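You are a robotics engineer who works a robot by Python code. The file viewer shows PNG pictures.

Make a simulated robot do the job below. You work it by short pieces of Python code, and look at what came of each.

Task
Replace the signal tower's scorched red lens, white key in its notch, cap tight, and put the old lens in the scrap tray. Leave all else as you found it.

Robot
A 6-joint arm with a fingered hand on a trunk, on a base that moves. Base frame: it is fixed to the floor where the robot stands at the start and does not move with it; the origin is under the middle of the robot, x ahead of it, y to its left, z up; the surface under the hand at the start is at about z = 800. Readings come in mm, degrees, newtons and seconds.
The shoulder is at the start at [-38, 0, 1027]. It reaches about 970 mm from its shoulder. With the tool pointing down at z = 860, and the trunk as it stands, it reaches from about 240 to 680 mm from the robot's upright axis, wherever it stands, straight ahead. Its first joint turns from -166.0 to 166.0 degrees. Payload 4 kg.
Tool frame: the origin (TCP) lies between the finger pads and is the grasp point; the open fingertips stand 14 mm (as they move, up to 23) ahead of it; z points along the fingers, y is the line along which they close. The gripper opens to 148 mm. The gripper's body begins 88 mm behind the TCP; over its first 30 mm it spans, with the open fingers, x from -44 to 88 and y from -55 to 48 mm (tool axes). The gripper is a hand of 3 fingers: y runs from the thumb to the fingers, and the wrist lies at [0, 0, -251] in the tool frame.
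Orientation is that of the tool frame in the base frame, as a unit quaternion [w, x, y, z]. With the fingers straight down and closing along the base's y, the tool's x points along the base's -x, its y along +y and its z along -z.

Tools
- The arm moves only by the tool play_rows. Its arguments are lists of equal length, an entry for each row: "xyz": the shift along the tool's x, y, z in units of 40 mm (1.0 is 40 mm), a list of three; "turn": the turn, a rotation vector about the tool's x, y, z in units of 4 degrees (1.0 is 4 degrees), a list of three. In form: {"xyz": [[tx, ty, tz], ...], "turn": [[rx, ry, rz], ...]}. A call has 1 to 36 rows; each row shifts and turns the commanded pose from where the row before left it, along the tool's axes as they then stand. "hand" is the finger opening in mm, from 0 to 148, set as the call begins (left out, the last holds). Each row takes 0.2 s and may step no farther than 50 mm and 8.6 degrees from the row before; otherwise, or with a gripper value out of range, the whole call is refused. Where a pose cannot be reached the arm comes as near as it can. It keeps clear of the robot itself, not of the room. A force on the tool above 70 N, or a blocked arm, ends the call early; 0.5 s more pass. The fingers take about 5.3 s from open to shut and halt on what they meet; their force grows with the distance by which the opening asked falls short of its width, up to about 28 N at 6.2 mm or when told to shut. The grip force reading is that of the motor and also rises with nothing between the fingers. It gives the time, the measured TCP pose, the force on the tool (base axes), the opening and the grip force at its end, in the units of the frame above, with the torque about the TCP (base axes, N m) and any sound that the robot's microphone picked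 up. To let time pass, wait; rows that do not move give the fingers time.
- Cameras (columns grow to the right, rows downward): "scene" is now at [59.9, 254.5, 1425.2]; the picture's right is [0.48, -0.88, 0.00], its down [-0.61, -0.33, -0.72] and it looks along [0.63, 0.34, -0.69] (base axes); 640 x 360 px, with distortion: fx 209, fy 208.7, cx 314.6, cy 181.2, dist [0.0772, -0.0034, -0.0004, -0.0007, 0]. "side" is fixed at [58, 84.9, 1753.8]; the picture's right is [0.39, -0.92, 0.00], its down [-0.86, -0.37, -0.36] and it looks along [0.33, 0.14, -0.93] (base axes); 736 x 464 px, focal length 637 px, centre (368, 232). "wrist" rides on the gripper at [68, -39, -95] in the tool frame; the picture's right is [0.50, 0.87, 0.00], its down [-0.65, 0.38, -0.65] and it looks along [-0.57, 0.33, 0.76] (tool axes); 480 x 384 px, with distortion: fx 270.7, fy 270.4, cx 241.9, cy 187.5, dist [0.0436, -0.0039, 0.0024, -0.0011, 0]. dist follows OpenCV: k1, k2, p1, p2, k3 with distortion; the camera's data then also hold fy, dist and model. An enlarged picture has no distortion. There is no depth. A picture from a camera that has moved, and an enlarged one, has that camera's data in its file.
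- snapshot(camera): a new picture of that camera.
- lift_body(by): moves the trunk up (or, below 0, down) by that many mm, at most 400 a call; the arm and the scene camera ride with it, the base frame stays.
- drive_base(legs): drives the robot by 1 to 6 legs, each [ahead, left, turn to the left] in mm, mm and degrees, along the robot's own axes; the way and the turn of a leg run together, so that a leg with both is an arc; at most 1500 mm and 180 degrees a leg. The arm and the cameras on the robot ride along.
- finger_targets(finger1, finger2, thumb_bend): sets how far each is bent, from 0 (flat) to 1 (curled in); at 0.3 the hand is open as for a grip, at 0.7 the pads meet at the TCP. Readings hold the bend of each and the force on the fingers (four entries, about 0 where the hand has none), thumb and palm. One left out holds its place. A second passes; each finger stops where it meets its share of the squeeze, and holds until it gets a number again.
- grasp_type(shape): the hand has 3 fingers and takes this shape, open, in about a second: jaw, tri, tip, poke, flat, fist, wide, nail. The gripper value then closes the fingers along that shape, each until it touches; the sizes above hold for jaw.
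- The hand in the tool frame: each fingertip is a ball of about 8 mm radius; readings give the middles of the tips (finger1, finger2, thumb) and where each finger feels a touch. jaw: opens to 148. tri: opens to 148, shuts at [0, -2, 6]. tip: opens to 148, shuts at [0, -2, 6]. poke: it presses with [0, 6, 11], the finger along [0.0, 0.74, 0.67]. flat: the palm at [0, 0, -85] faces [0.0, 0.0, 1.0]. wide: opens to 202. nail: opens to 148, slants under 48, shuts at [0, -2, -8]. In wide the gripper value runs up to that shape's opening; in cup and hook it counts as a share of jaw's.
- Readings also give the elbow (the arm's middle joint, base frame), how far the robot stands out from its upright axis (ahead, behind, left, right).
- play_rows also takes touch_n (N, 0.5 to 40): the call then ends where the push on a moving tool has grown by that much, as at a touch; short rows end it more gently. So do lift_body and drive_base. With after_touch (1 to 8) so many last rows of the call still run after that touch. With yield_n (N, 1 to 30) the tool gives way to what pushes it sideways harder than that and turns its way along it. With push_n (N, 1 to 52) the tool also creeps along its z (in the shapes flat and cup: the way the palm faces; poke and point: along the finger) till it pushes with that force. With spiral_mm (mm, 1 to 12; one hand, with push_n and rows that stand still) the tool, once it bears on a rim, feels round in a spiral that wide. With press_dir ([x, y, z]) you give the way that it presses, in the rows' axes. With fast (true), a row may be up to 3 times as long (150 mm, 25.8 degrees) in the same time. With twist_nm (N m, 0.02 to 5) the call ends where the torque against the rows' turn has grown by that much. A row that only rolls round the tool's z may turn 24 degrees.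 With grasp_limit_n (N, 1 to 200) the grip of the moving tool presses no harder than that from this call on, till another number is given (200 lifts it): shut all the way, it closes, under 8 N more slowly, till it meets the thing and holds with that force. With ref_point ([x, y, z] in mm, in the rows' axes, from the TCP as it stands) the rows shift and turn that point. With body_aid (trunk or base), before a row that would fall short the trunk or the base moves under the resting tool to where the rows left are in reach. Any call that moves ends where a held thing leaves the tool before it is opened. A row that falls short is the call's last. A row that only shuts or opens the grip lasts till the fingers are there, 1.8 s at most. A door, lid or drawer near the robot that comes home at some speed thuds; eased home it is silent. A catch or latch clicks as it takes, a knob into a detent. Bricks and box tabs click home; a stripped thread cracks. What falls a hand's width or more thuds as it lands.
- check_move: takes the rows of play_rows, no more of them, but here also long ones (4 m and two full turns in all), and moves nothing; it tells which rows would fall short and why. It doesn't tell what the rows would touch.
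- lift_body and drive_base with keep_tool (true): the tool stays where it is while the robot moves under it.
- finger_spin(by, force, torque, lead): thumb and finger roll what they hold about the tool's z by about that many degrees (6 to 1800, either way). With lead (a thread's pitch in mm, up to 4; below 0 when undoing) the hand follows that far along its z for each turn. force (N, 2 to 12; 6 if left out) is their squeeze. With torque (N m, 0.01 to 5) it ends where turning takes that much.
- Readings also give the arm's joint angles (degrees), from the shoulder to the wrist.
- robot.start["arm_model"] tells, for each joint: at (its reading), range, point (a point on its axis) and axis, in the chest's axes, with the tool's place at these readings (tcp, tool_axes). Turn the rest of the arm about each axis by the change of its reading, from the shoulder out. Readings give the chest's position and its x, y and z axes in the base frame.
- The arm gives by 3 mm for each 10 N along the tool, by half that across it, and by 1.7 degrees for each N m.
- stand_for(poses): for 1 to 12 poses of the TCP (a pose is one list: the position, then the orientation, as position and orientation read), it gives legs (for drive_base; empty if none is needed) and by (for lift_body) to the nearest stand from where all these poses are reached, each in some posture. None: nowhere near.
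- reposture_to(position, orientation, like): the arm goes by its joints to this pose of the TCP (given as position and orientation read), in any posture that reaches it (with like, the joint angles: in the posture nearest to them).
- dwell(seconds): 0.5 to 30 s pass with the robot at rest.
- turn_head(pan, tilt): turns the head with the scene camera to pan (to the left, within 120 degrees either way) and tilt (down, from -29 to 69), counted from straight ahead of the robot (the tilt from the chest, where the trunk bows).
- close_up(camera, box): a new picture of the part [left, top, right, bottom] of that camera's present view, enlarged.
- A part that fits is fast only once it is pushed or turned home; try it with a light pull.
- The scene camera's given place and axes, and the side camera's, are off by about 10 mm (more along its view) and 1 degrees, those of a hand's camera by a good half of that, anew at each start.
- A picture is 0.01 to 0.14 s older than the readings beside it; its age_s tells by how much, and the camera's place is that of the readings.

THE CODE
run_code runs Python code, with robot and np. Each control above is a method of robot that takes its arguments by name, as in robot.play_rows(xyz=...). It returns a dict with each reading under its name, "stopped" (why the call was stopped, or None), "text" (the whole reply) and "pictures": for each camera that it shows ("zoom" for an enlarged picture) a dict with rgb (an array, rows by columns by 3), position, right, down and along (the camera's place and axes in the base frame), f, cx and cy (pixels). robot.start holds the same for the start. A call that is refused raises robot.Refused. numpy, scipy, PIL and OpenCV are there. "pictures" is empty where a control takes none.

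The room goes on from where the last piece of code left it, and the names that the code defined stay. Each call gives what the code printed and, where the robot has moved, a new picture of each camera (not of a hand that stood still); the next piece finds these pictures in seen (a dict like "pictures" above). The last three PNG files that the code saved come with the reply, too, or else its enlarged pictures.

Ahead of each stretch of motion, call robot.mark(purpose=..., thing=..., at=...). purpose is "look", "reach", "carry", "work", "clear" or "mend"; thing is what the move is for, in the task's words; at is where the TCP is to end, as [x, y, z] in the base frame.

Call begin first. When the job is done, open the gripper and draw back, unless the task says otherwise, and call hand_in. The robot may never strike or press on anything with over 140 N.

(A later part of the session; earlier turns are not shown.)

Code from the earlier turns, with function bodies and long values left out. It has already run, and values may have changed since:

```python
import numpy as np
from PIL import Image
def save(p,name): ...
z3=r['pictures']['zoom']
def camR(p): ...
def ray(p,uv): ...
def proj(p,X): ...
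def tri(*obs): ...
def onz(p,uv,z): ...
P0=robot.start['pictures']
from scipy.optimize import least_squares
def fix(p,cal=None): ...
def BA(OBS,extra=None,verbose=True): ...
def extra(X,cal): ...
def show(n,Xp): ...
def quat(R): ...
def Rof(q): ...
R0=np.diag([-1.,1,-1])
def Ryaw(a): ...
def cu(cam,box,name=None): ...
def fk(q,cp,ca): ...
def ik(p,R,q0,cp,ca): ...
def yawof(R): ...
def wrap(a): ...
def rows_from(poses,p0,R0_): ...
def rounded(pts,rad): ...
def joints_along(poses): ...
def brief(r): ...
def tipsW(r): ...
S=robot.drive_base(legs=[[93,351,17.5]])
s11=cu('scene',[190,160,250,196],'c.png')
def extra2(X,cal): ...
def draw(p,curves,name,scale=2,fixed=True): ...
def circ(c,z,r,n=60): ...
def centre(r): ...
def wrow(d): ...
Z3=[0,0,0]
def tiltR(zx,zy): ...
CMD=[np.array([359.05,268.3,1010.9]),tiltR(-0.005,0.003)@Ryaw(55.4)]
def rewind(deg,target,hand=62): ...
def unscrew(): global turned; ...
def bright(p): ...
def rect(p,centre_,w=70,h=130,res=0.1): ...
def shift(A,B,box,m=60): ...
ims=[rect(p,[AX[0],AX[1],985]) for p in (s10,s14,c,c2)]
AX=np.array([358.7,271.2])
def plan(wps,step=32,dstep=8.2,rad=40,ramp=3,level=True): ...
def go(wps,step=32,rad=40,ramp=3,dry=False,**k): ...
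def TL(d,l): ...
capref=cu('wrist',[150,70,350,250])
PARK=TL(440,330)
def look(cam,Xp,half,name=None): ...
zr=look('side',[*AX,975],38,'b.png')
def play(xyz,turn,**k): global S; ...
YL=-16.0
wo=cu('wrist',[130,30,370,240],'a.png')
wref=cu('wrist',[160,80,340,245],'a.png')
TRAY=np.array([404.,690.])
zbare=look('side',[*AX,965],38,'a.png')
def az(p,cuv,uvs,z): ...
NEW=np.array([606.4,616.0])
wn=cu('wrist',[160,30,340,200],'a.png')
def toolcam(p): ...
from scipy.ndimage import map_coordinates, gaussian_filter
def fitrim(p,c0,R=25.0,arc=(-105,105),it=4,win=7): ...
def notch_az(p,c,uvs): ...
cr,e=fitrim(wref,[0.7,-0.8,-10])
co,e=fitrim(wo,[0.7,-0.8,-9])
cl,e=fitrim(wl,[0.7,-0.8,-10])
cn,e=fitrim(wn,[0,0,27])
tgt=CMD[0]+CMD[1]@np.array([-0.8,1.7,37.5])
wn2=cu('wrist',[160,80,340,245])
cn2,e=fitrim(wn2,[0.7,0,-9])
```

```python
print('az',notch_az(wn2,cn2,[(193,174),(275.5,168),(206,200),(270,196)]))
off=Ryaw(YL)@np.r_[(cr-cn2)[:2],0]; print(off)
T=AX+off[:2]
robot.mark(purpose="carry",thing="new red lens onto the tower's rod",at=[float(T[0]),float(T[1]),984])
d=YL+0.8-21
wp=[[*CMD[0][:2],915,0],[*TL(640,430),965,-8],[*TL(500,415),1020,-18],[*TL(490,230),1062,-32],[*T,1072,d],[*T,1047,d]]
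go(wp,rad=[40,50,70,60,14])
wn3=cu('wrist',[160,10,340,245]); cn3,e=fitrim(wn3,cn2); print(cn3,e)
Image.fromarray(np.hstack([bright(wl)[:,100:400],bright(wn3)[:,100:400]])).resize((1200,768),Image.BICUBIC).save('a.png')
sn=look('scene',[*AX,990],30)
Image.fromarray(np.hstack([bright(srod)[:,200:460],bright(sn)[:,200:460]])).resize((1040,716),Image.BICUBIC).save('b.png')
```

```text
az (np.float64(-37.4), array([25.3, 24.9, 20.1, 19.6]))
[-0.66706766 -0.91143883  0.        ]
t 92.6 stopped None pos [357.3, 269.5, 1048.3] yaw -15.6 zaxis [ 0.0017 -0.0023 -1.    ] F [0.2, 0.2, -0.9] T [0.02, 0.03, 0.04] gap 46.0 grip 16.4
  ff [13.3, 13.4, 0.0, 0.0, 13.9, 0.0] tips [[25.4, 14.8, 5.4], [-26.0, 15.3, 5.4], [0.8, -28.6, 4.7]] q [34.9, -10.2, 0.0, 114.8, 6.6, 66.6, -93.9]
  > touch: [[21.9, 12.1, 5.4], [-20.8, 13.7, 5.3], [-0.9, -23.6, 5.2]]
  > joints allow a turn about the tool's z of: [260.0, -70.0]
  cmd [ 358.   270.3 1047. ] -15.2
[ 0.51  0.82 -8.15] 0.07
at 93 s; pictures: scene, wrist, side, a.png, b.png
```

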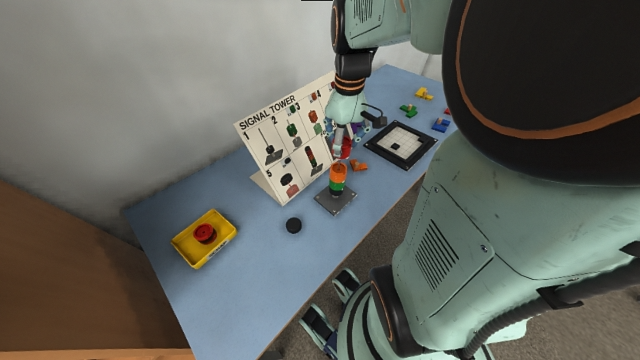

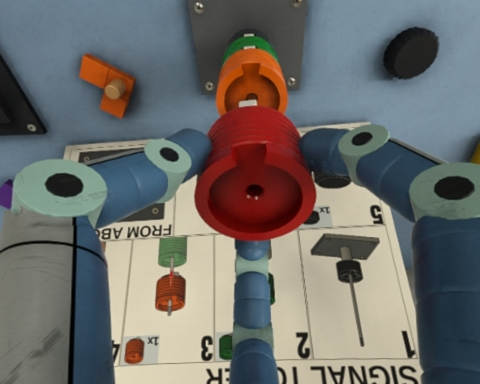

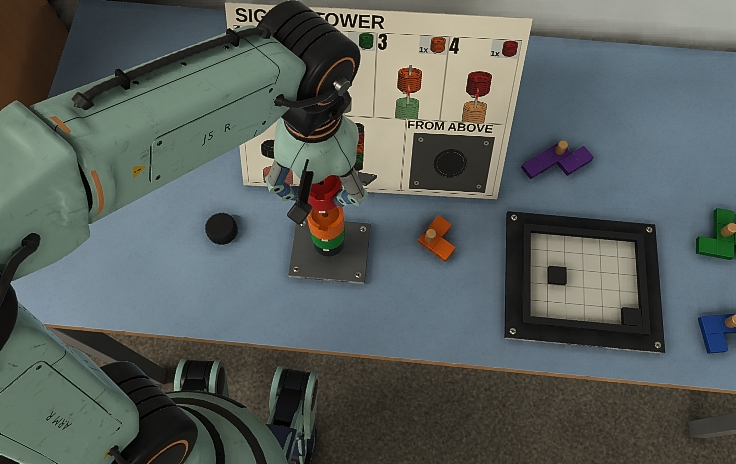

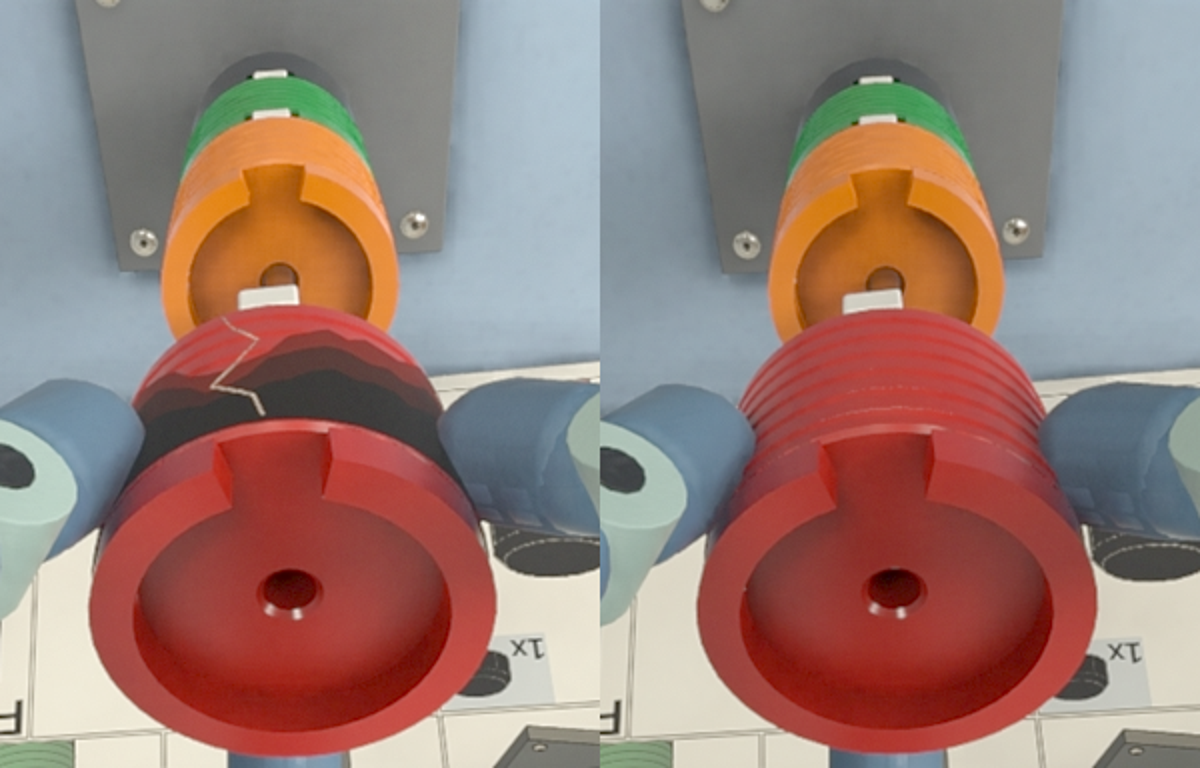

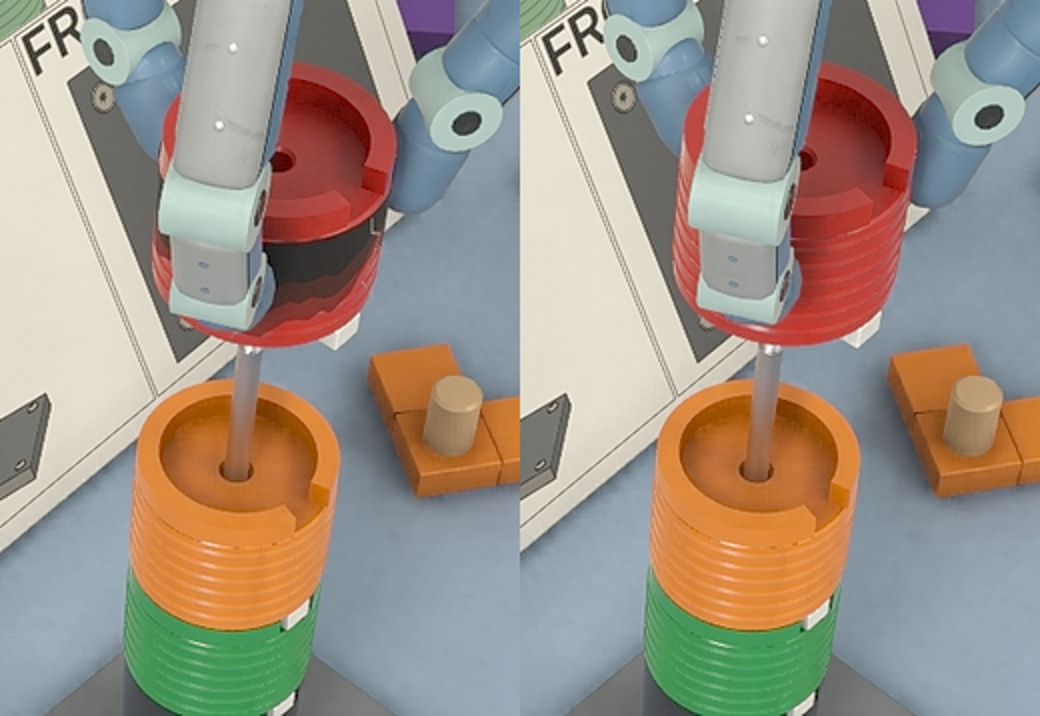

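```python
rows=[wrow([0.1,0.1,-2.5])]*2+[wrow([0,0,-2])]*4+[wrow([0,0,-5])]*8+[wrow([0,0,-1.5])]*11
play(rows,[Z3]*len(rows),touch_n=5)
wn4=cu('wrist',[160,80,340,245],'a.png'); b=look('scene',[*AX,975],24,'b.png'); c=look('side',[*AX,975],38,'c.png')
print(fitrim(wn4,cn2))
```

```text
t 97.8 stopped stopped in row 24: the force on the tool changed by as much as was asked; the commanded pose now lies on the row's line, as far along as the tool got pos [358.8, 269.7, 984.5] yaw -15.6 zaxis [ 0.0014 -0.0042 -1.    ] F [0.3, -0.6, 2.2] T [0.0, 0.04, -0.01] gap 45.7 grip 16.1
  ff [14.0, 14.1, 0.0, 0.0, 13.6, 0.0] tips [[25.4, 14.8, 5.4], [-25.3, 16.0, 5.1], [0.8, -28.6, 4.7]] q [33.6, -6.4, 0.0, 121.5, 7.1, 56.0, -94.0]
  > touch: [[21.9, 12.3, 5.4], [-21.3, 13.8, 5.1], [-1.0, -23.5, 4.9]]
  > joints allow a turn about the tool's z of: [260.0, -70.0]
  > stopped in row 24: the force on the tool changed by as much as was asked; the commanded pose now lies on the row's line, as far along as the tool got
  cmd [358.1 270.6 984.5] -15.2
(array([ 0.74,  0.94, -8.36]), np.float64(0.046))
at 98 s; pictures: scene, wrist, side, a.png, b.png, c.png
```

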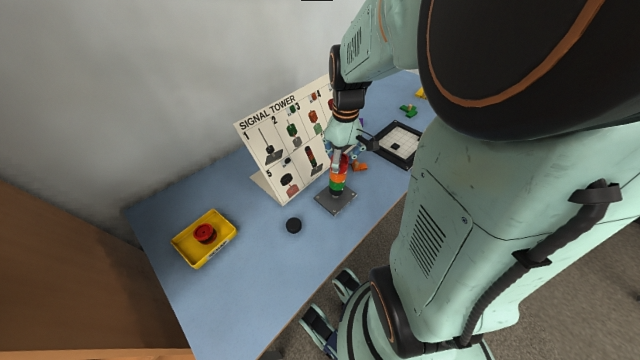

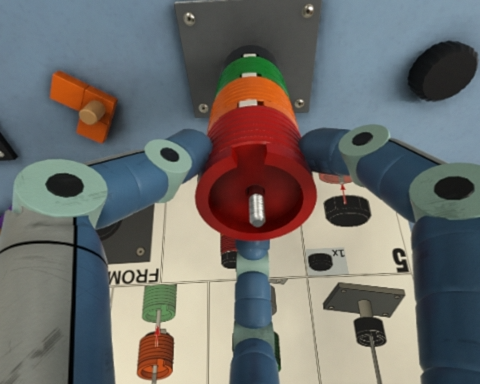

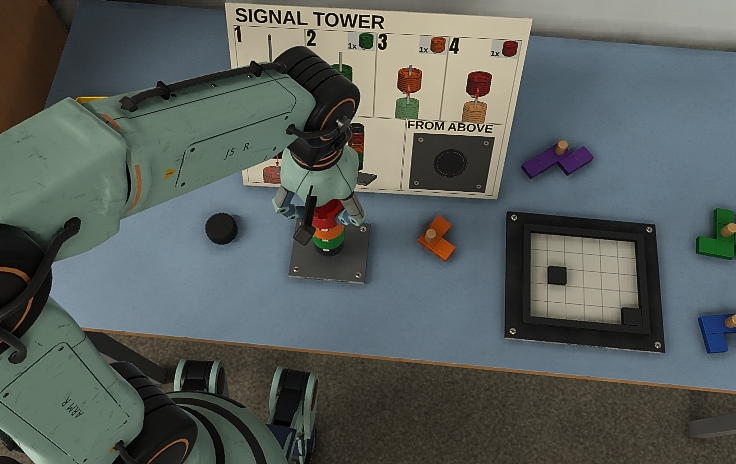

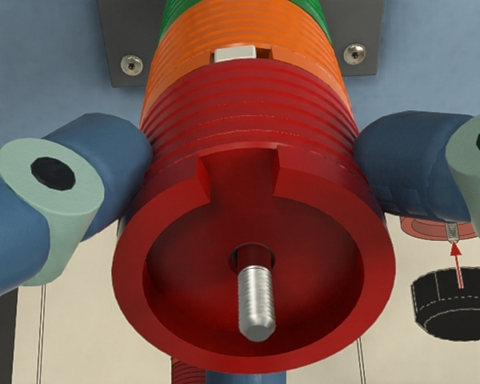

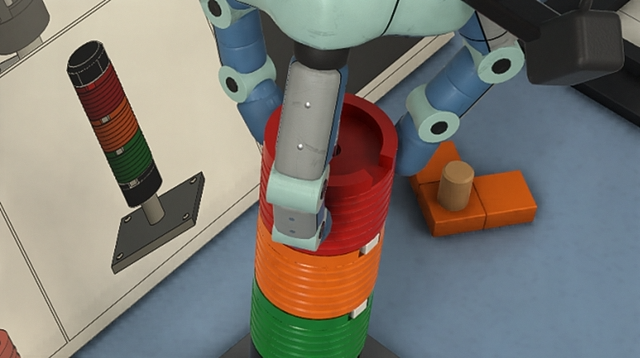

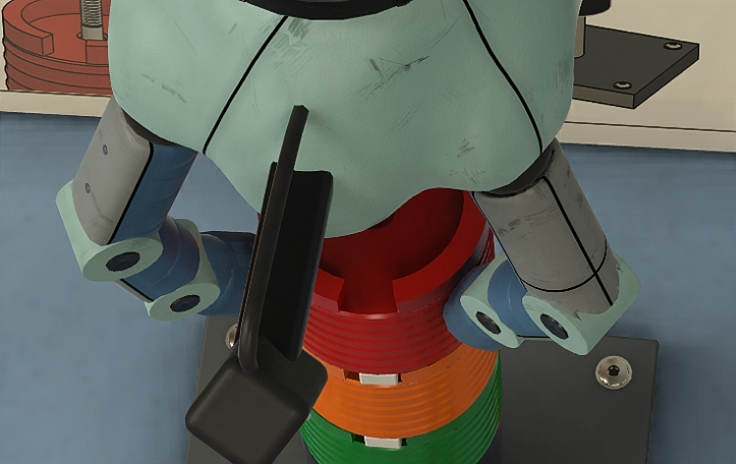

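```python
robot.mark(purpose="clear",thing="new red lens",at=[358,271,1050])
play([Z3],[Z3],hand=66)
robot.mark(purpose="reach",thing="signal tower's cap",at=[322,447,816])
go([[*CMD[0][:2],1055,1],[*TL(455,300),1045,16],[*PARK,930,30],[*PARK,842,35.2]],rad=[28,70,50],hand=70)
wc=cu('wrist',[160,60,340,225]); b=look('side',[*AX,975],38,'b.png'); zn=b
Rm=Rof(S['orientation']); cc=np.array([0.5,0,S['position'][2]-820])
capref_c=np.array([0.5,-0.1,-5.5])
def capmodel(c): return [circ(c,c[2],21),circ(c,c[2]+5,25.3),circ(c,c[2]+20,25.3)]
A_=draw(toolcam(wc),capmodel(cc),None); B_=draw(toolcam(capref),capmodel(capref_c),None)
Image.fromarray(np.hstack([A_[:,150:850],B_[:,150:850]])).save('a.png')
```

```text
t 98.8 stopped None pos [358.8, 269.8, 984.2] yaw -15.6 zaxis [ 0.0014 -0.0042 -1.    ] F [0.3, 0.2, 0.1] T [-0.06, 0.02, 0.02] gap 66.8 grip 0.0
  ff [0.0, 0.0, 0.1, 0.0, 0.0, 0.1] tips [[34.9, 20.0, 5.7], [-35.4, 20.2, 5.7], [0.1, -41.2, 4.8]] q [33.6, -6.4, 0.0, 121.6, 7.1, 55.9, -94.0]
  > mean force: [0.09, -0.09, 0.84]
  > joints allow a turn about the tool's z of: [260.0, -70.0]
  cmd [358.1 270.6 984.5] -15.2
t 102.1 stopped None pos [321.5, 447.1, 841.4] yaw 19.8 zaxis [-0.0016 -0.0023 -1.    ] F [0.9, 0.3, -1.0] T [-0.02, 0.01, 0.0] gap 70.3 grip 0.0
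  ff [0.0, 0.1, 0.0, 0.1, 0.0, 0.0] tips [[37.1, 21.4, 5.6], [-37.5, 21.0, 5.2], [-0.3, -41.6, 4.7]] q [0.0, 4.6, 0.0, 136.3, -0.2, 28.4, -92.2]
  > joints allow a turn about the tool's z of: [260.0, -80.0]
  cmd [320.4 447.  842. ] 20.0
at 102 s; pictures: scene, wrist, side, b.png, a.png
```

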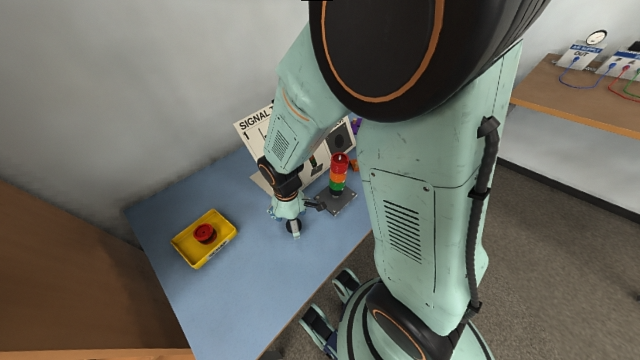

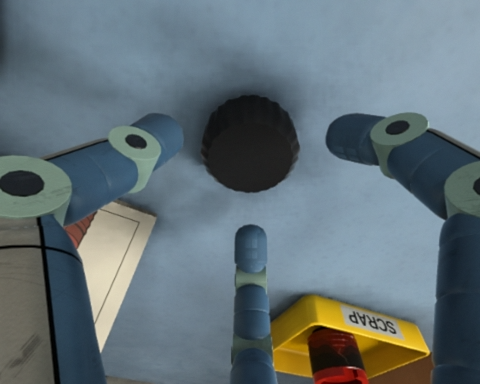

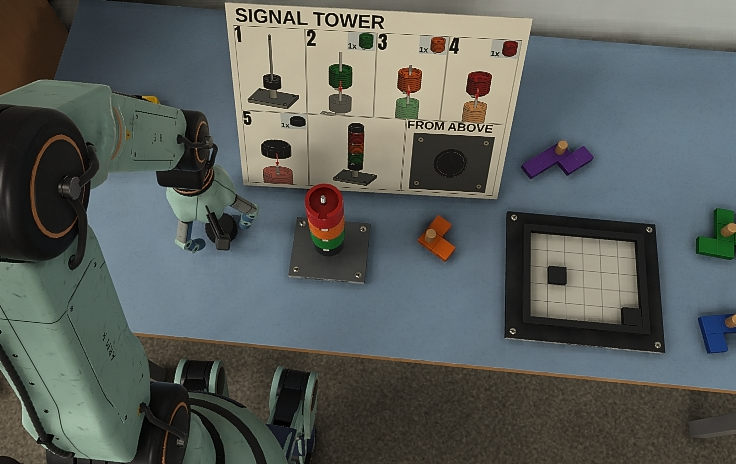

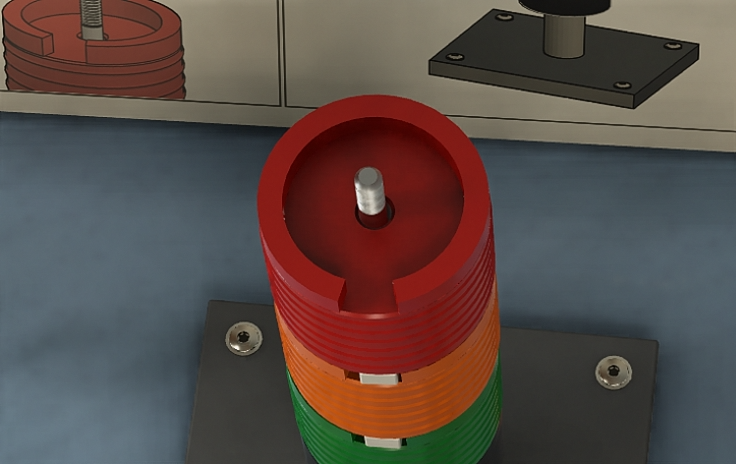

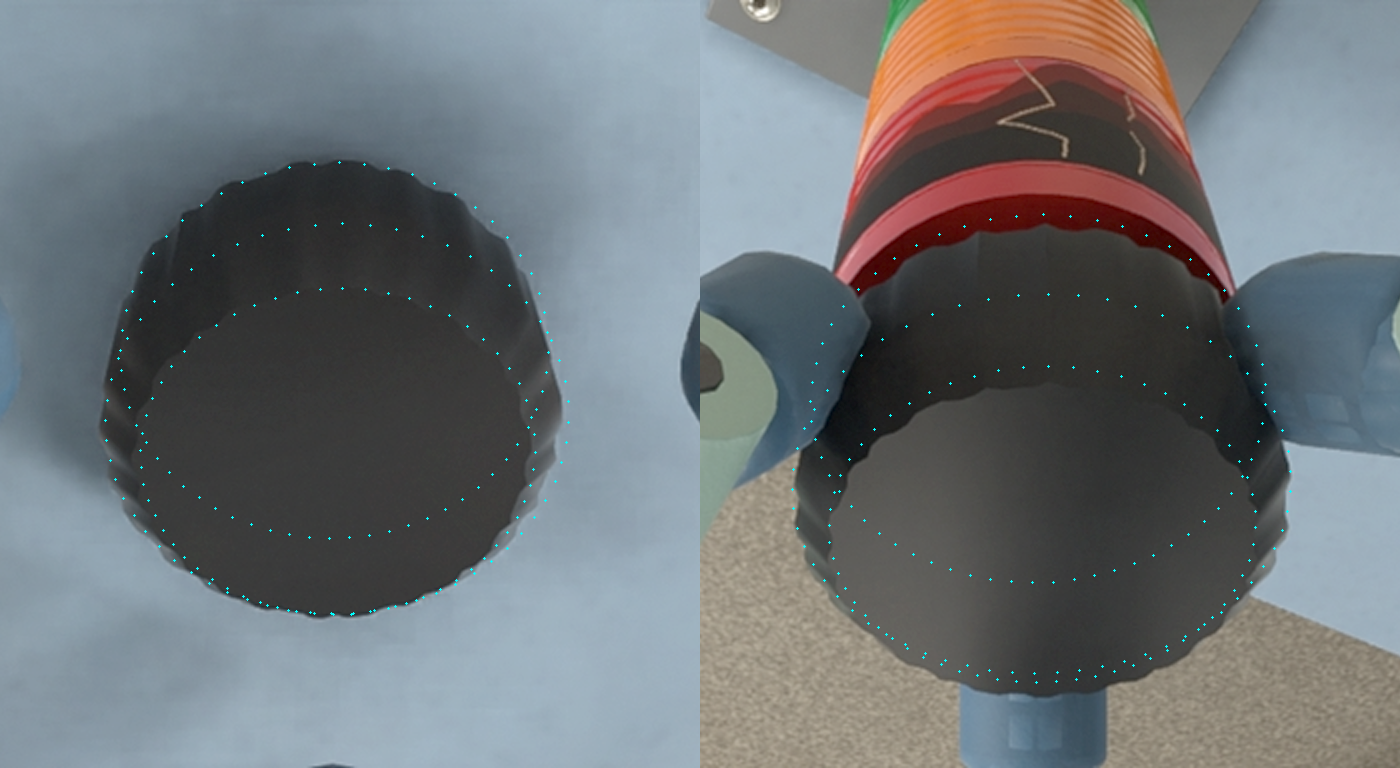

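```python
tgt=CMD[0]+CMD[1]@np.array([-0.35,-0.6,0]); tgt[2]=815.9
go([[*tgt,0]],step=9,ramp=2,hand=62)
play([Z3]*2,[Z3]*2,hand=40,grasp_limit_n=200); print(centre(S))
robot.mark(purpose="carry",thing="signal tower's cap onto the rod",at=[358.7,271.2,1012])
if S['grasp_force']>15 and 43<S['finger_gap']<51:
    go([[*tgt[:2],930,4],[*TL(455,300),1045,18],[*AX,1055,35.4],[*AX,1027,35.4]],rad=[50,70,16]); print(centre(S))
wc2=cu('wrist',[150,70,350,250])
A_=draw(toolcam(wc2),capmodel(capref_c),None); B_=draw(toolcam(capref),capmodel(capref_c),None)
Image.fromarray(np.hstack([A_[:,150:850],B_[:,150:850]])).save('a.png')
b=look('scene',[*AX,1000],24,'b.png'); c=look('side',[*AX,990],38,'c.png')
```

```text
t 103.2 stopped None pos [323.8, 446.3, 815.8] yaw 19.8 zaxis [-0.0016 -0.0023 -1.    ] F [-0.5, 0.4, -0.2] T [0.01, -0.01, 0.02] gap 62.0 grip 0.1
  ff [0.0, 0.1, 0.0, 0.1, 0.1, 0.0] tips [[32.6, 20.6, 5.9], [-32.6, 20.0, 5.6], [0.1, -39.2, 6.4]] q [0.3, 8.7, 0.0, 136.8, -0.2, 23.9, -92.5]
  > joints allow a turn about the tool's z of: [260.0, -80.0]
  cmd [320.9 446.6 815.9] 20.0
t 104.5 stopped None pos [323.7, 446.3, 816.0] yaw 19.8 zaxis [-0.0016 -0.0023 -1.    ] F [0.2, -0.1, 0.1] T [-0.03, 0.01, 0.0] gap 47.3 grip 28.2
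  ff [23.2, 23.9, 0.1, 0.0, 24.3, 0.0] tips [[23.7, 15.6, 5.0], [-26.5, 15.2, 5.0], [0.0, -28.9, 4.5]] q [0.3, 8.6, 0.0, 136.8, -0.2, 23.8, -92.4]
  > mean force: [0.12, 0.05, -0.03]
  > touch: [[19.8, 13.3, 4.5], [-22.9, 12.2, 5.7], [1.2, -23.8, 5.8]]
  > joints allow a turn about the tool's z of: [260.0, -80.0]
  cmd [320.9 446.6 815.9] 20.0
(array([-1.28,  0.34,  4.83]), 29.27, array([324.8, 447. , 811.2]))
t 108.0 stopped None pos [358.9, 271.1, 1026.9] yaw 54.9 zaxis [ 0.0036 -0.0026 -1.    ] F [0.2, -0.6, -0.4] T [0.01, -0.01, 0.01] gap 47.2 grip 27.8
  ff [25.0, 23.1, 0.1, 0.0, 25.0, 0.0] tips [[25.2, 14.9, 5.4], [-25.4, 15.5, 5.3], [0.0, -28.9, 4.5]] q [34.3, -9.2, 0.0, 117.2, 6.7, 63.0, -164.3]
  > touch: [[20.4, 13.2, 5.2], [-22.1, 12.3, 5.3], [0.8, -23.6, 5.2]]
  > joints allow a turn about the tool's z of: [330.0, 0.0]
  cmd [ 358.7  271.2 1027. ] 55.4
(array([-0.28,  0.41,  5.07]), 29.31, array([ 358.7,  271.5, 1021.8]))
at 108 s; pictures: scene, wrist, side, a.png, b.png, c.png
```

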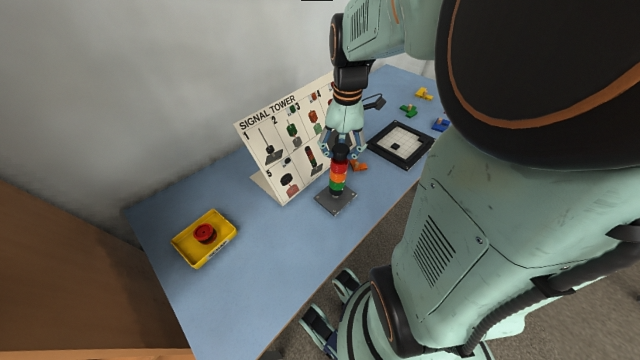

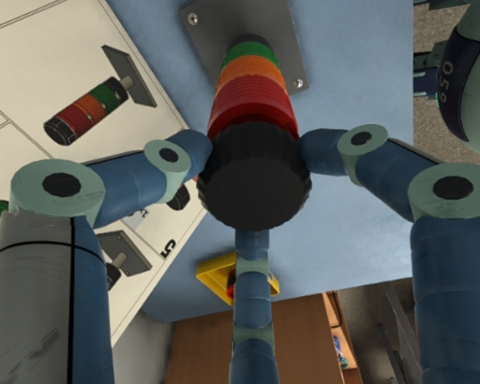

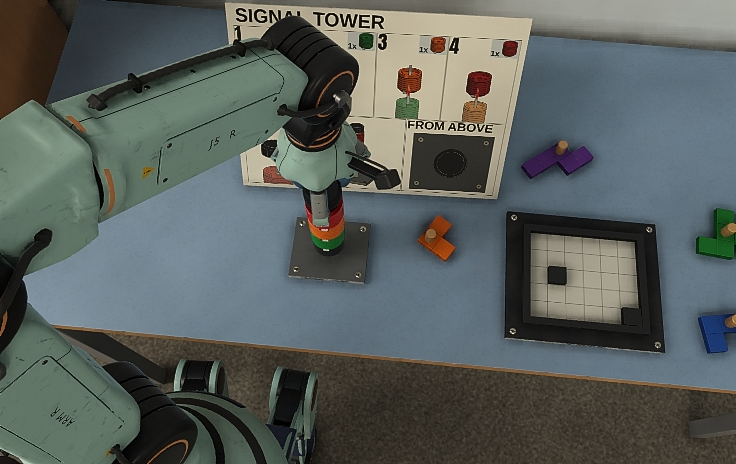

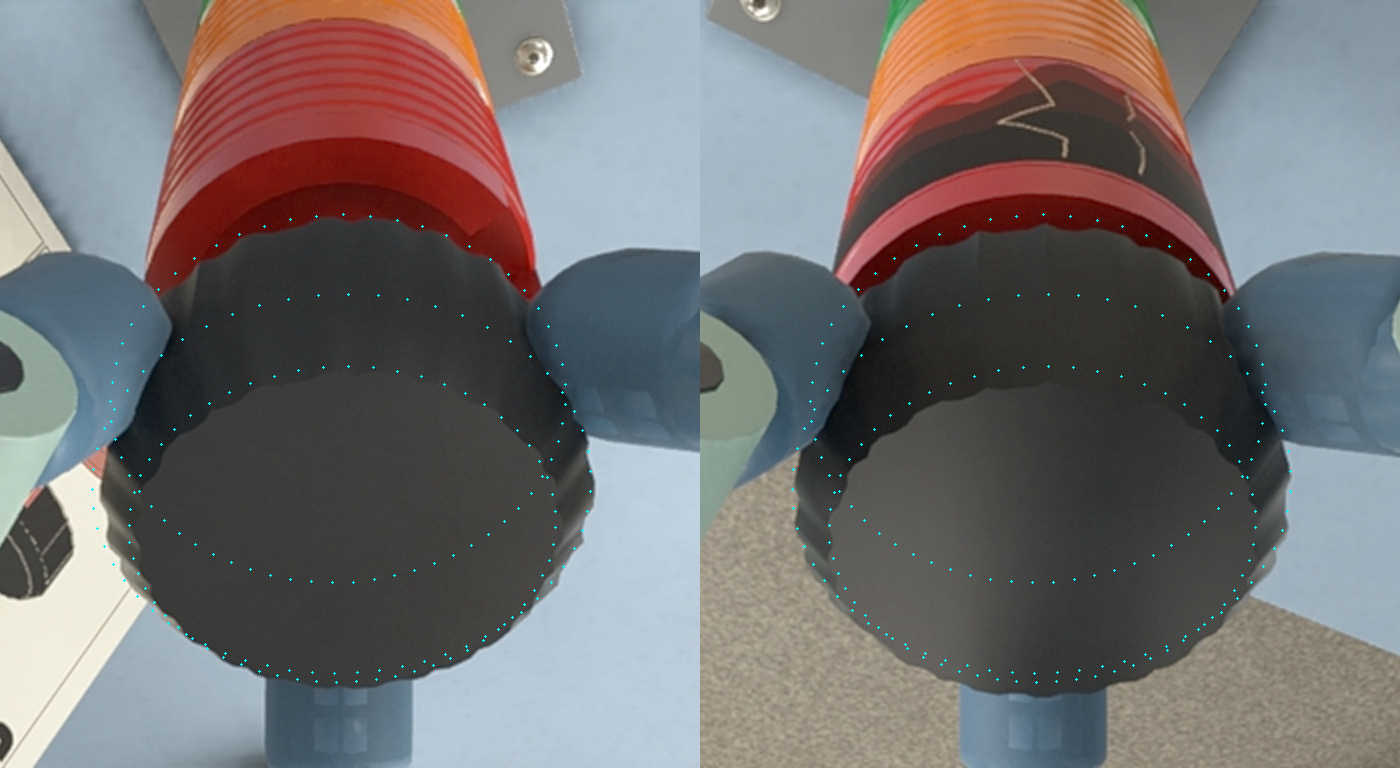

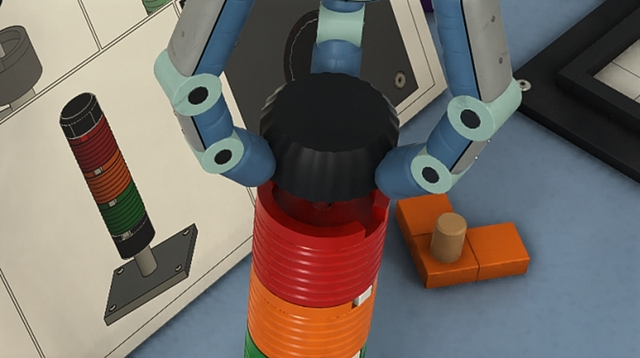

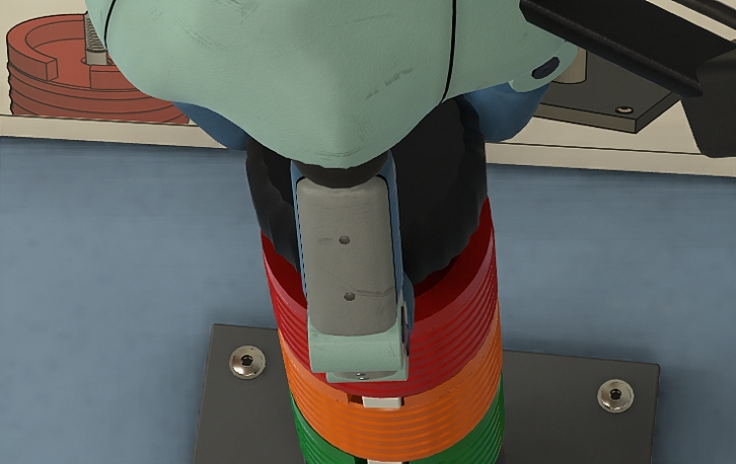

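```python
rows=[[-0.15/40,-0.3/40,2./40]]+[wrow([0,0,-2])]*4+[wrow([0,0,-1])]*9
play(rows,[Z3]*len(rows),touch_n=4); print(centre(S))
def capheight(name=None):
    p=cu('scene',[310,135,370,185]); im=rect(p,[358.7,270.7,985])
    print('cap vs start',shift(ims[0],im,(270,520,450,660),m=90),'vs 330',shift(ims[2],im,(150,400,550,680),m=90),'orange',shift(ims[0],im,(150,1150,480,1230),m=60))
    if name: Image.fromarray(np.hstack([ims[0],im])).resize((840,780)).save(name)
    return im
capheight('a.png');
```

```text
t 111.1 stopped stopped in row 13: the force on the tool changed by as much as was asked; the commanded pose now lies on the row's line, as far along as the tool got pos [359.3, 271.3, 1011.8] yaw 54.9 zaxis [ 0.0036 -0.0026 -1.    ] F [0.0, 0.5, 1.2] T [0.01, -0.01, 0.03] gap 47.2 grip 27.7
  ff [25.4, 24.6, 0.0, 0.1, 25.3, 0.0] tips [[25.2, 14.9, 5.4], [-26.0, 14.6, 5.0], [0.0, -28.9, 4.5]] q [34.0, -8.4, 0.0, 118.9, 6.8, 60.5, -164.3]
  > touch: [[19.4, 13.2, 5.5], [-22.1, 12.2, 4.9], [1.8, -23.6, 5.6]]
  > joints allow a turn about the tool's z of: [330.0, 0.0]
  > stopped in row 13: the force on the tool changed by as much as was asked; the commanded pose now lies on the row's line, as far along as the tool got
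  cmd [ 359.   271.2 1011.8] 55.4
(array([-0.32,  0.43,  4.97]), 29.33, array([ 359.1,  271.8, 1006.8]))
cap vs start (1.1, 3.0, 0.86) vs 330 (-0.3, 2.3, 0.8) orange (0.7, 0.3, 0.73)
at 111 s; pictures: scene, wrist, side, a.png
```

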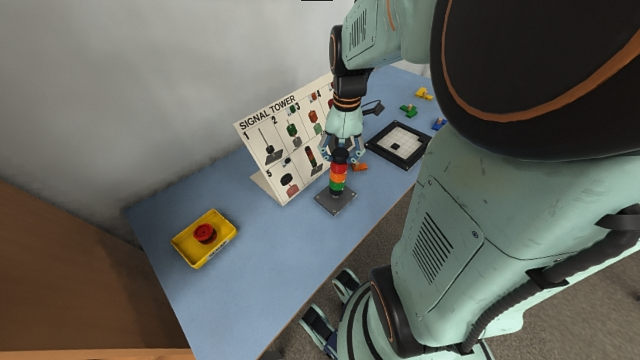

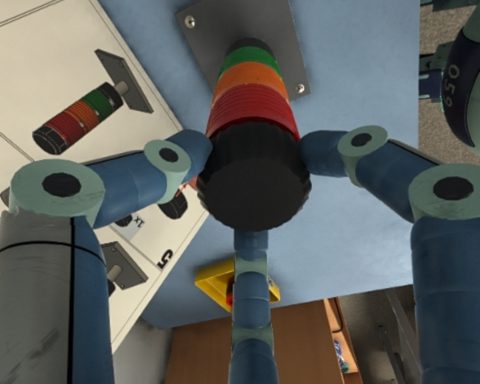

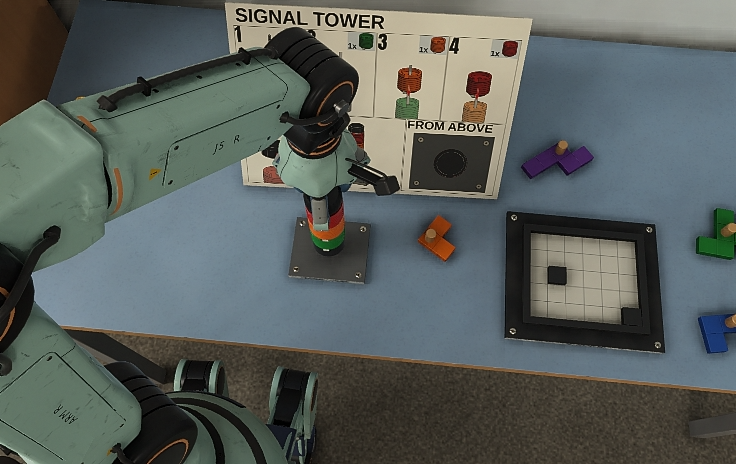

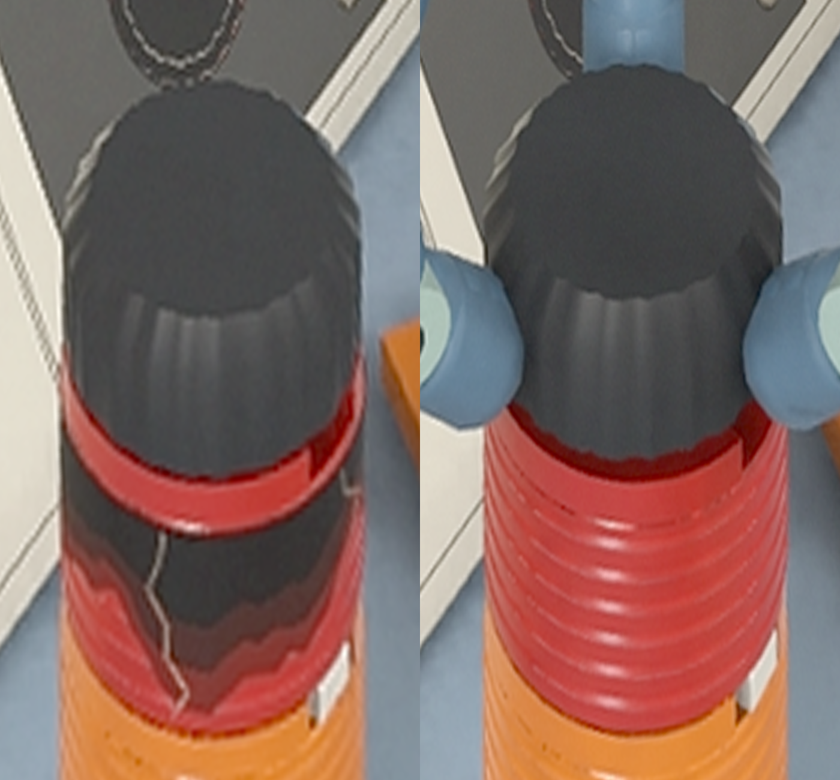

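```python
robot.mark(purpose="work",thing="screw the signal tower's cap tight",at=[358.7,271.2,1009])
def screw(first_down=1.2,twist=0.4,tot=329):
    xyz=[];turn=[]
    for i in range(3):
        xyz+=[[0,0,(first_down if i==0 else 0.35)/40]]+[Z3]*7; turn+=[[0,0,2]]+[[0,0,(tot/3-8)/7/4]]*7
    return play(xyz,turn,twist_nm=twist)
screw(); print(centre(S)); capheight('a.png');
```

```text
t 116.3 stopped None pos [359.2, 270.7, 1011.0] yaw 85.8 zaxis [ 0.0055 -0.003  -1.    ] F [-1.0, 0.6, 2.7] T [-0.02, -0.04, 0.05] gap 47.5 grip 28.3
  ff [25.9, 24.8, 0.0, 0.0, 25.4, 0.1] tips [[25.2, 14.9, 5.4], [-25.4, 14.9, 5.3], [0.0, -28.9, 4.5]] q [33.9, -8.4, 0.0, 119.0, 6.8, 60.2, 164.9]
  > touch: [[21.1, 12.7, 4.3], [-21.3, 12.4, 5.3], [0.9, -25.1, 5.8]]
  > joints allow a turn about the tool's z of: [0.0, -330.0]
  cmd [ 359.   271.2 1009.9] 86.4
(array([-0.1 ,  0.31,  5.07]), 29.21, array([ 358.9,  270.8, 1005.9]))
cap vs start (2.5, 2.0, 0.79) vs 330 (4.8, 2.8, 0.39) orange (0.9, 0.3, 0.72)
at 116 s; pictures: scene, wrist, side, a.png
```

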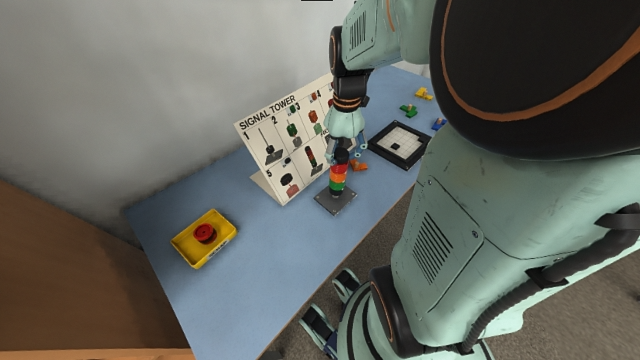

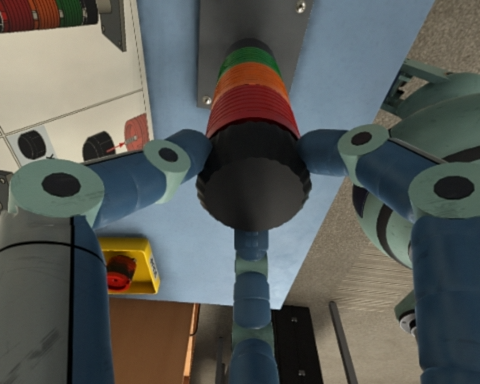

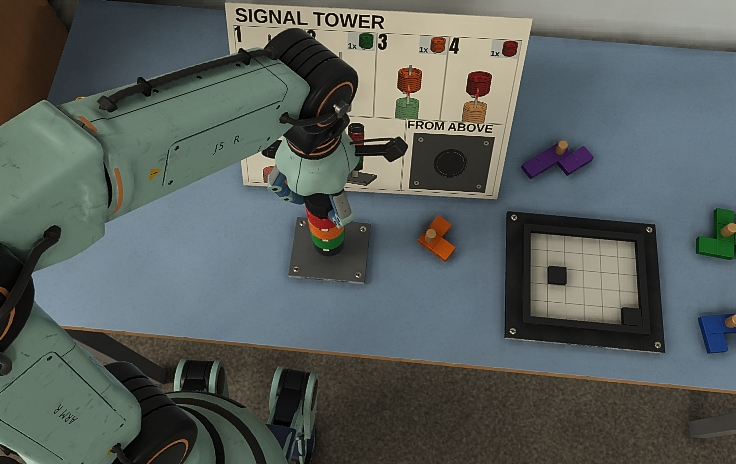

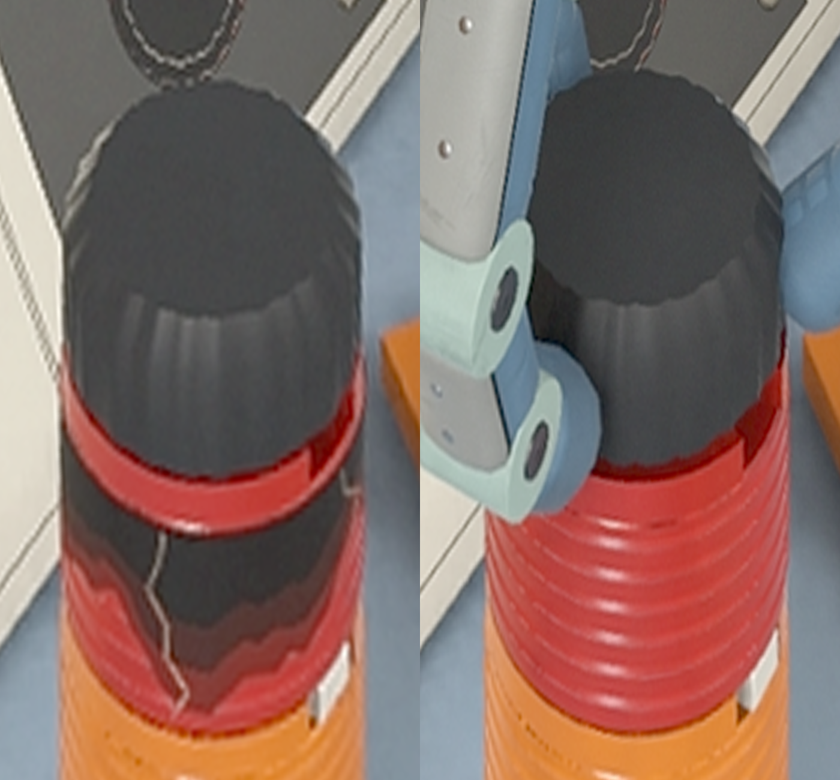

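```python
for z in [1010.5,1009.6]:
    rewind(-329,[AX[0],AX[1],z])
    if S['stopped']: break
    play([Z3]*2,[Z3]*2,hand=40); print(centre(S))
    screw(first_down=0.5)
    if S['stopped']: break
capheight('a.png');
```

```text
t 121.1 stopped None pos [359.4, 270.5, 1011.5] yaw 55.4 zaxis [ 1.8e-03  9.0e-04 -1.0e+00] F [-0.1, 0.2, -0.9] T [-0.04, -0.01, -0.03] gap 61.8 grip 0.1
  ff [0.1, 0.0, 0.0, 0.1, 0.0, 0.1] tips [[34.2, 18.6, 5.8], [-34.1, 18.9, 5.9], [0.1, -39.7, 5.8]] q [34.2, -8.2, 0.0, 118.8, 7.0, 60.5, -165.0]
  > joints allow a turn about the tool's z of: [330.0, 0.0]
  cmd [ 358.7  271.2 1010.5] 55.4
t 122.4 stopped None pos [359.3, 270.6, 1011.0] yaw 55.3 zaxis [ 1.8e-03  9.0e-04 -1.0e+00] F [-0.3, 0.7, 0.1] T [0.04, 0.05, 0.04] gap 48.4 grip 27.4
  ff [23.4, 23.4, 0.0, 0.0, 22.4, 0.0] tips [[25.1, 13.6, 5.5], [-26.1, 14.8, 5.1], [0.2, -29.0, 3.9]] q [34.2, -8.1, 0.0, 118.9, 7.0, 60.5, -165.0]
  > mean force: [-0.36, 0.57, 0.19]
  > touch: [[20.4, 13.0, 5.6], [-22.9, 12.5, 4.1], [1.0, -24.3, 4.3]]
  > joints allow a turn about the tool's z of: [330.0, 0.0]
  cmd [ 358.7  271.2 1010.5] 55.4
(array([-0.83,  0.18,  4.83]), 29.2, array([ 359.6,  271.4, 1006.2]))
t 128.3 stopped None pos [359.1, 271.2, 1009.7] yaw 86.2 zaxis [-0.0016 -0.0042 -1.    ] F [0.5, 2.8, 0.6] T [-0.01, 0.03, 0.02] gap 48.1 grip 28.2
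  ff [22.3, 26.3, 0.1, 0.0, 22.3, 0.0] tips [[25.2, 15.9, 5.3], [-26.1, 14.8, 5.1], [0.2, -29.0, 3.9]] q [34.0, -8.1, 0.0, 118.9, 6.7, 60.3, 164.4]
  > touch: [[20.8, 13.0, 5.6], [-23.4, 11.9, 4.8], [0.9, -24.2, 4.1]]
  > joints allow a turn about the tool's z of: [0.0, -330.0]
  cmd [ 358.7  271.2 1009.3] 86.4
t 133.8 stopped None pos [359.2, 271.6, 1010.2] yaw 55.3 zaxis [ 1.8e-03  9.0e-04 -1.0e+00] F [0.4, -0.3, 0.3] T [0.0, -0.04, 0.0] gap 62.3 grip 0.1
  ff [0.0, 0.0, 0.0, 0.1, 0.0, 0.0] tips [[32.9, 18.7, 5.2], [-34.5, 18.4, 6.2], [0.0, -38.7, 5.3]] q [34.0, -8.1, 0.0, 118.9, 6.9, 60.4, -164.7]
  > joints allow a turn about the tool's z of: [330.0, 0.0]
  cmd [ 358.7  271.2 1009.6] 55.4
t 135.0 stopped None pos [358.9, 271.3, 1010.0] yaw 55.3 zaxis [ 8.0e-04  2.7e-03 -1.0e+00] F [-0.1, 0.3, -0.4] T [0.06, 0.03, 0.03] gap 47.7 grip 28.3
  ff [23.6, 23.7, 0.0, 0.0, 22.8, 0.0] tips [[25.4, 14.3, 5.2], [-25.3, 15.9, 5.1], [0.0, -29.1, 3.4]] q [34.1, -8.1, 0.0, 118.9, 7.0, 60.4, -164.9]
  > mean force: [-0.27, 0.46, 0.15]
  > touch: [[20.8, 13.0, 5.0], [-22.6, 12.2, 5.1], [1.2, -24.5, 4.3]]
  > joints allow a turn about the tool's z of: [330.0, 0.0]
  cmd [ 358.7  271.2 1009.6] 55.4
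(array([-0.42,  0.28,  4.57]), 29.38, array([ 358.9,  271.8, 1005.4]))
t 140.2 stopped None pos [359.0, 270.4, 1009.1] yaw 86.1 zaxis [ 0.  0. -1.] F [-0.2, 1.9, -0.6] T [0.06, 0.01, 0.01] gap 47.6 grip 27.7
  ff [25.2, 26.2, 0.0, 0.0, 22.1, 0.2] tips [[25.2, 15.5, 5.0], [-25.3, 15.9, 5.1], [-0.2, -28.1, 3.7]] q [34.0, -8.0, 0.0, 118.9, 6.9, 60.2, 164.4]
  > touch: [[21.1, 13.0, 5.0], [-21.8, 11.5, 5.2], [0.7, -23.2, 4.3]]
  > joints allow a turn about the tool's z of: [0.0, -330.0]
  cmd [ 358.7  271.2 1008.4] 86.4
cap vs start (1.6, 0.2, 0.66) vs 330 (5.4, 0.2, 0.37) orange (0.7, 0.3, 0.72)
at 140 s; pictures: scene, wrist, side, a.png
```

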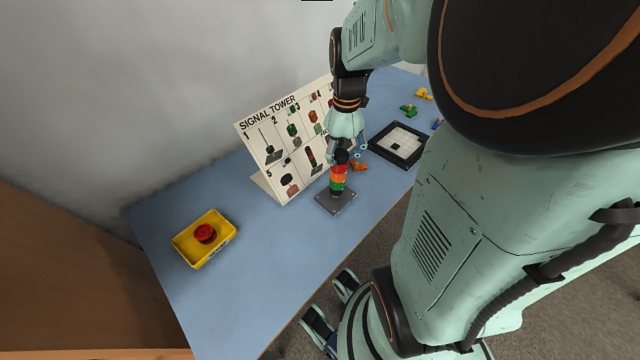

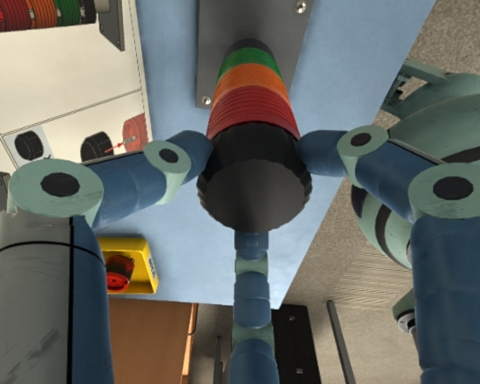

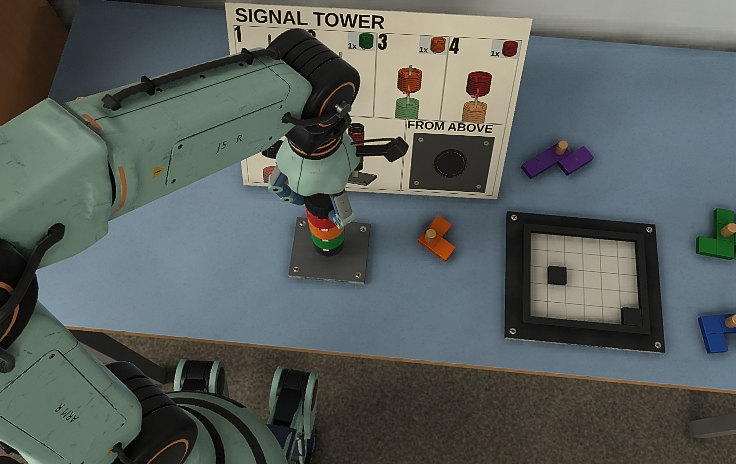

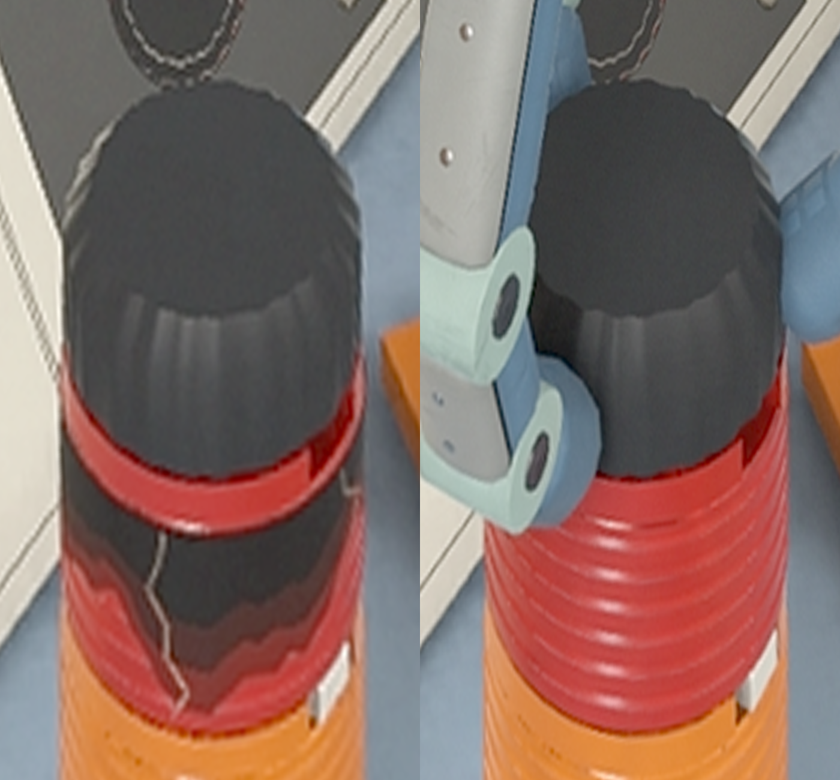

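```python
rewind(-180,[AX[0],AX[1],1008.8])
play([Z3]*2,[Z3]*2,hand=40); print(centre(S)); q0=S['joint angles'][-1]
turn=[[0,0,2]]*6+[[0,0,0.75]]*30
play([Z3]*36,turn,twist_nm=0.35); print('turned',S['joint angles'][-1]-q0)
capheight('a.png');
```

```text
t 143.7 stopped None pos [357.4, 268.4, 1009.0] yaw -93.5 zaxis [ 0.0056 -0.003  -1.    ] F [-0.3, 0.1, 0.3] T [-0.01, 0.03, -0.03] gap 61.9 grip 0.0
  ff [0.0, 0.0, 0.0, 0.0, 0.0, 0.0] tips [[33.8, 18.8, 5.9], [-32.0, 18.9, 6.3], [-0.1, -38.7, 6.8]] q [34.2, -8.2, 0.0, 119.2, 6.9, 60.0, -16.1]
  > joints allow a turn about the tool's z of: [180.0, -150.0]
  cmd [ 358.7  271.2 1008.8] -93.6
t 145.5 stopped None pos [357.5, 268.7, 1008.6] yaw -93.8 zaxis [ 0.0042 -0.0016 -1.    ] F [-2.9, 1.7, -0.3] T [0.02, -0.05, 0.02] gap 46.2 grip 27.9
  ff [23.4, 22.1, 0.0, 0.1, 25.0, 0.0] tips [[25.8, 15.0, 4.7], [-24.3, 14.3, 4.5], [0.7, -28.8, 5.8]] q [34.2, -8.2, 0.0, 119.2, 7.0, 59.9, -15.9]
  > mean force: [-0.66, 0.46, 0.1]
  > touch: [[21.9, 12.8, 4.9], [-21.1, 10.9, 4.9], [1.1, -24.4, 4.4]]
  > joints allow a turn about the tool's z of: [180.0, -150.0]
  cmd [ 358.7  271.2 1008.8] -93.6
(array([0.95, 0.15, 5.  ]), 28.95, array([ 357.7,  269.6, 1003.6]))
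t 153.1 stopped None pos [357.4, 271.3, 1009.0] yaw 128.4 zaxis [-9.0e-04 -1.8e-03 -1.0e+00] F [-4.8, 4.2, -0.6] T [0.01, 0.0, 0.16] gap 46.4 grip 28.0
  ff [23.9, 23.8, 0.1, 0.0, 25.9, 0.0] tips [[25.4, 14.4, 4.7], [-24.8, 13.6, 4.8], [0.7, -28.8, 5.8]] q [33.8, -8.1, 0.0, 119.2, 6.7, 60.1, 122.3]
  > touch: [[21.5, 11.9, 4.6], [-20.5, 11.4, 4.6], [0.9, -24.6, 4.8]]
  > joints allow a turn about the tool's z of: [50.0, -290.0]
  cmd [ 358.7  271.2 1008.8] 128.4
turned 138.2
cap vs start (-5.7, -0.4, 0.4) vs 330 (9.0, -2.9, 0.02) orange (0.8, 0.2, 0.72)
at 153 s; pictures: scene, wrist, side, a.png
```

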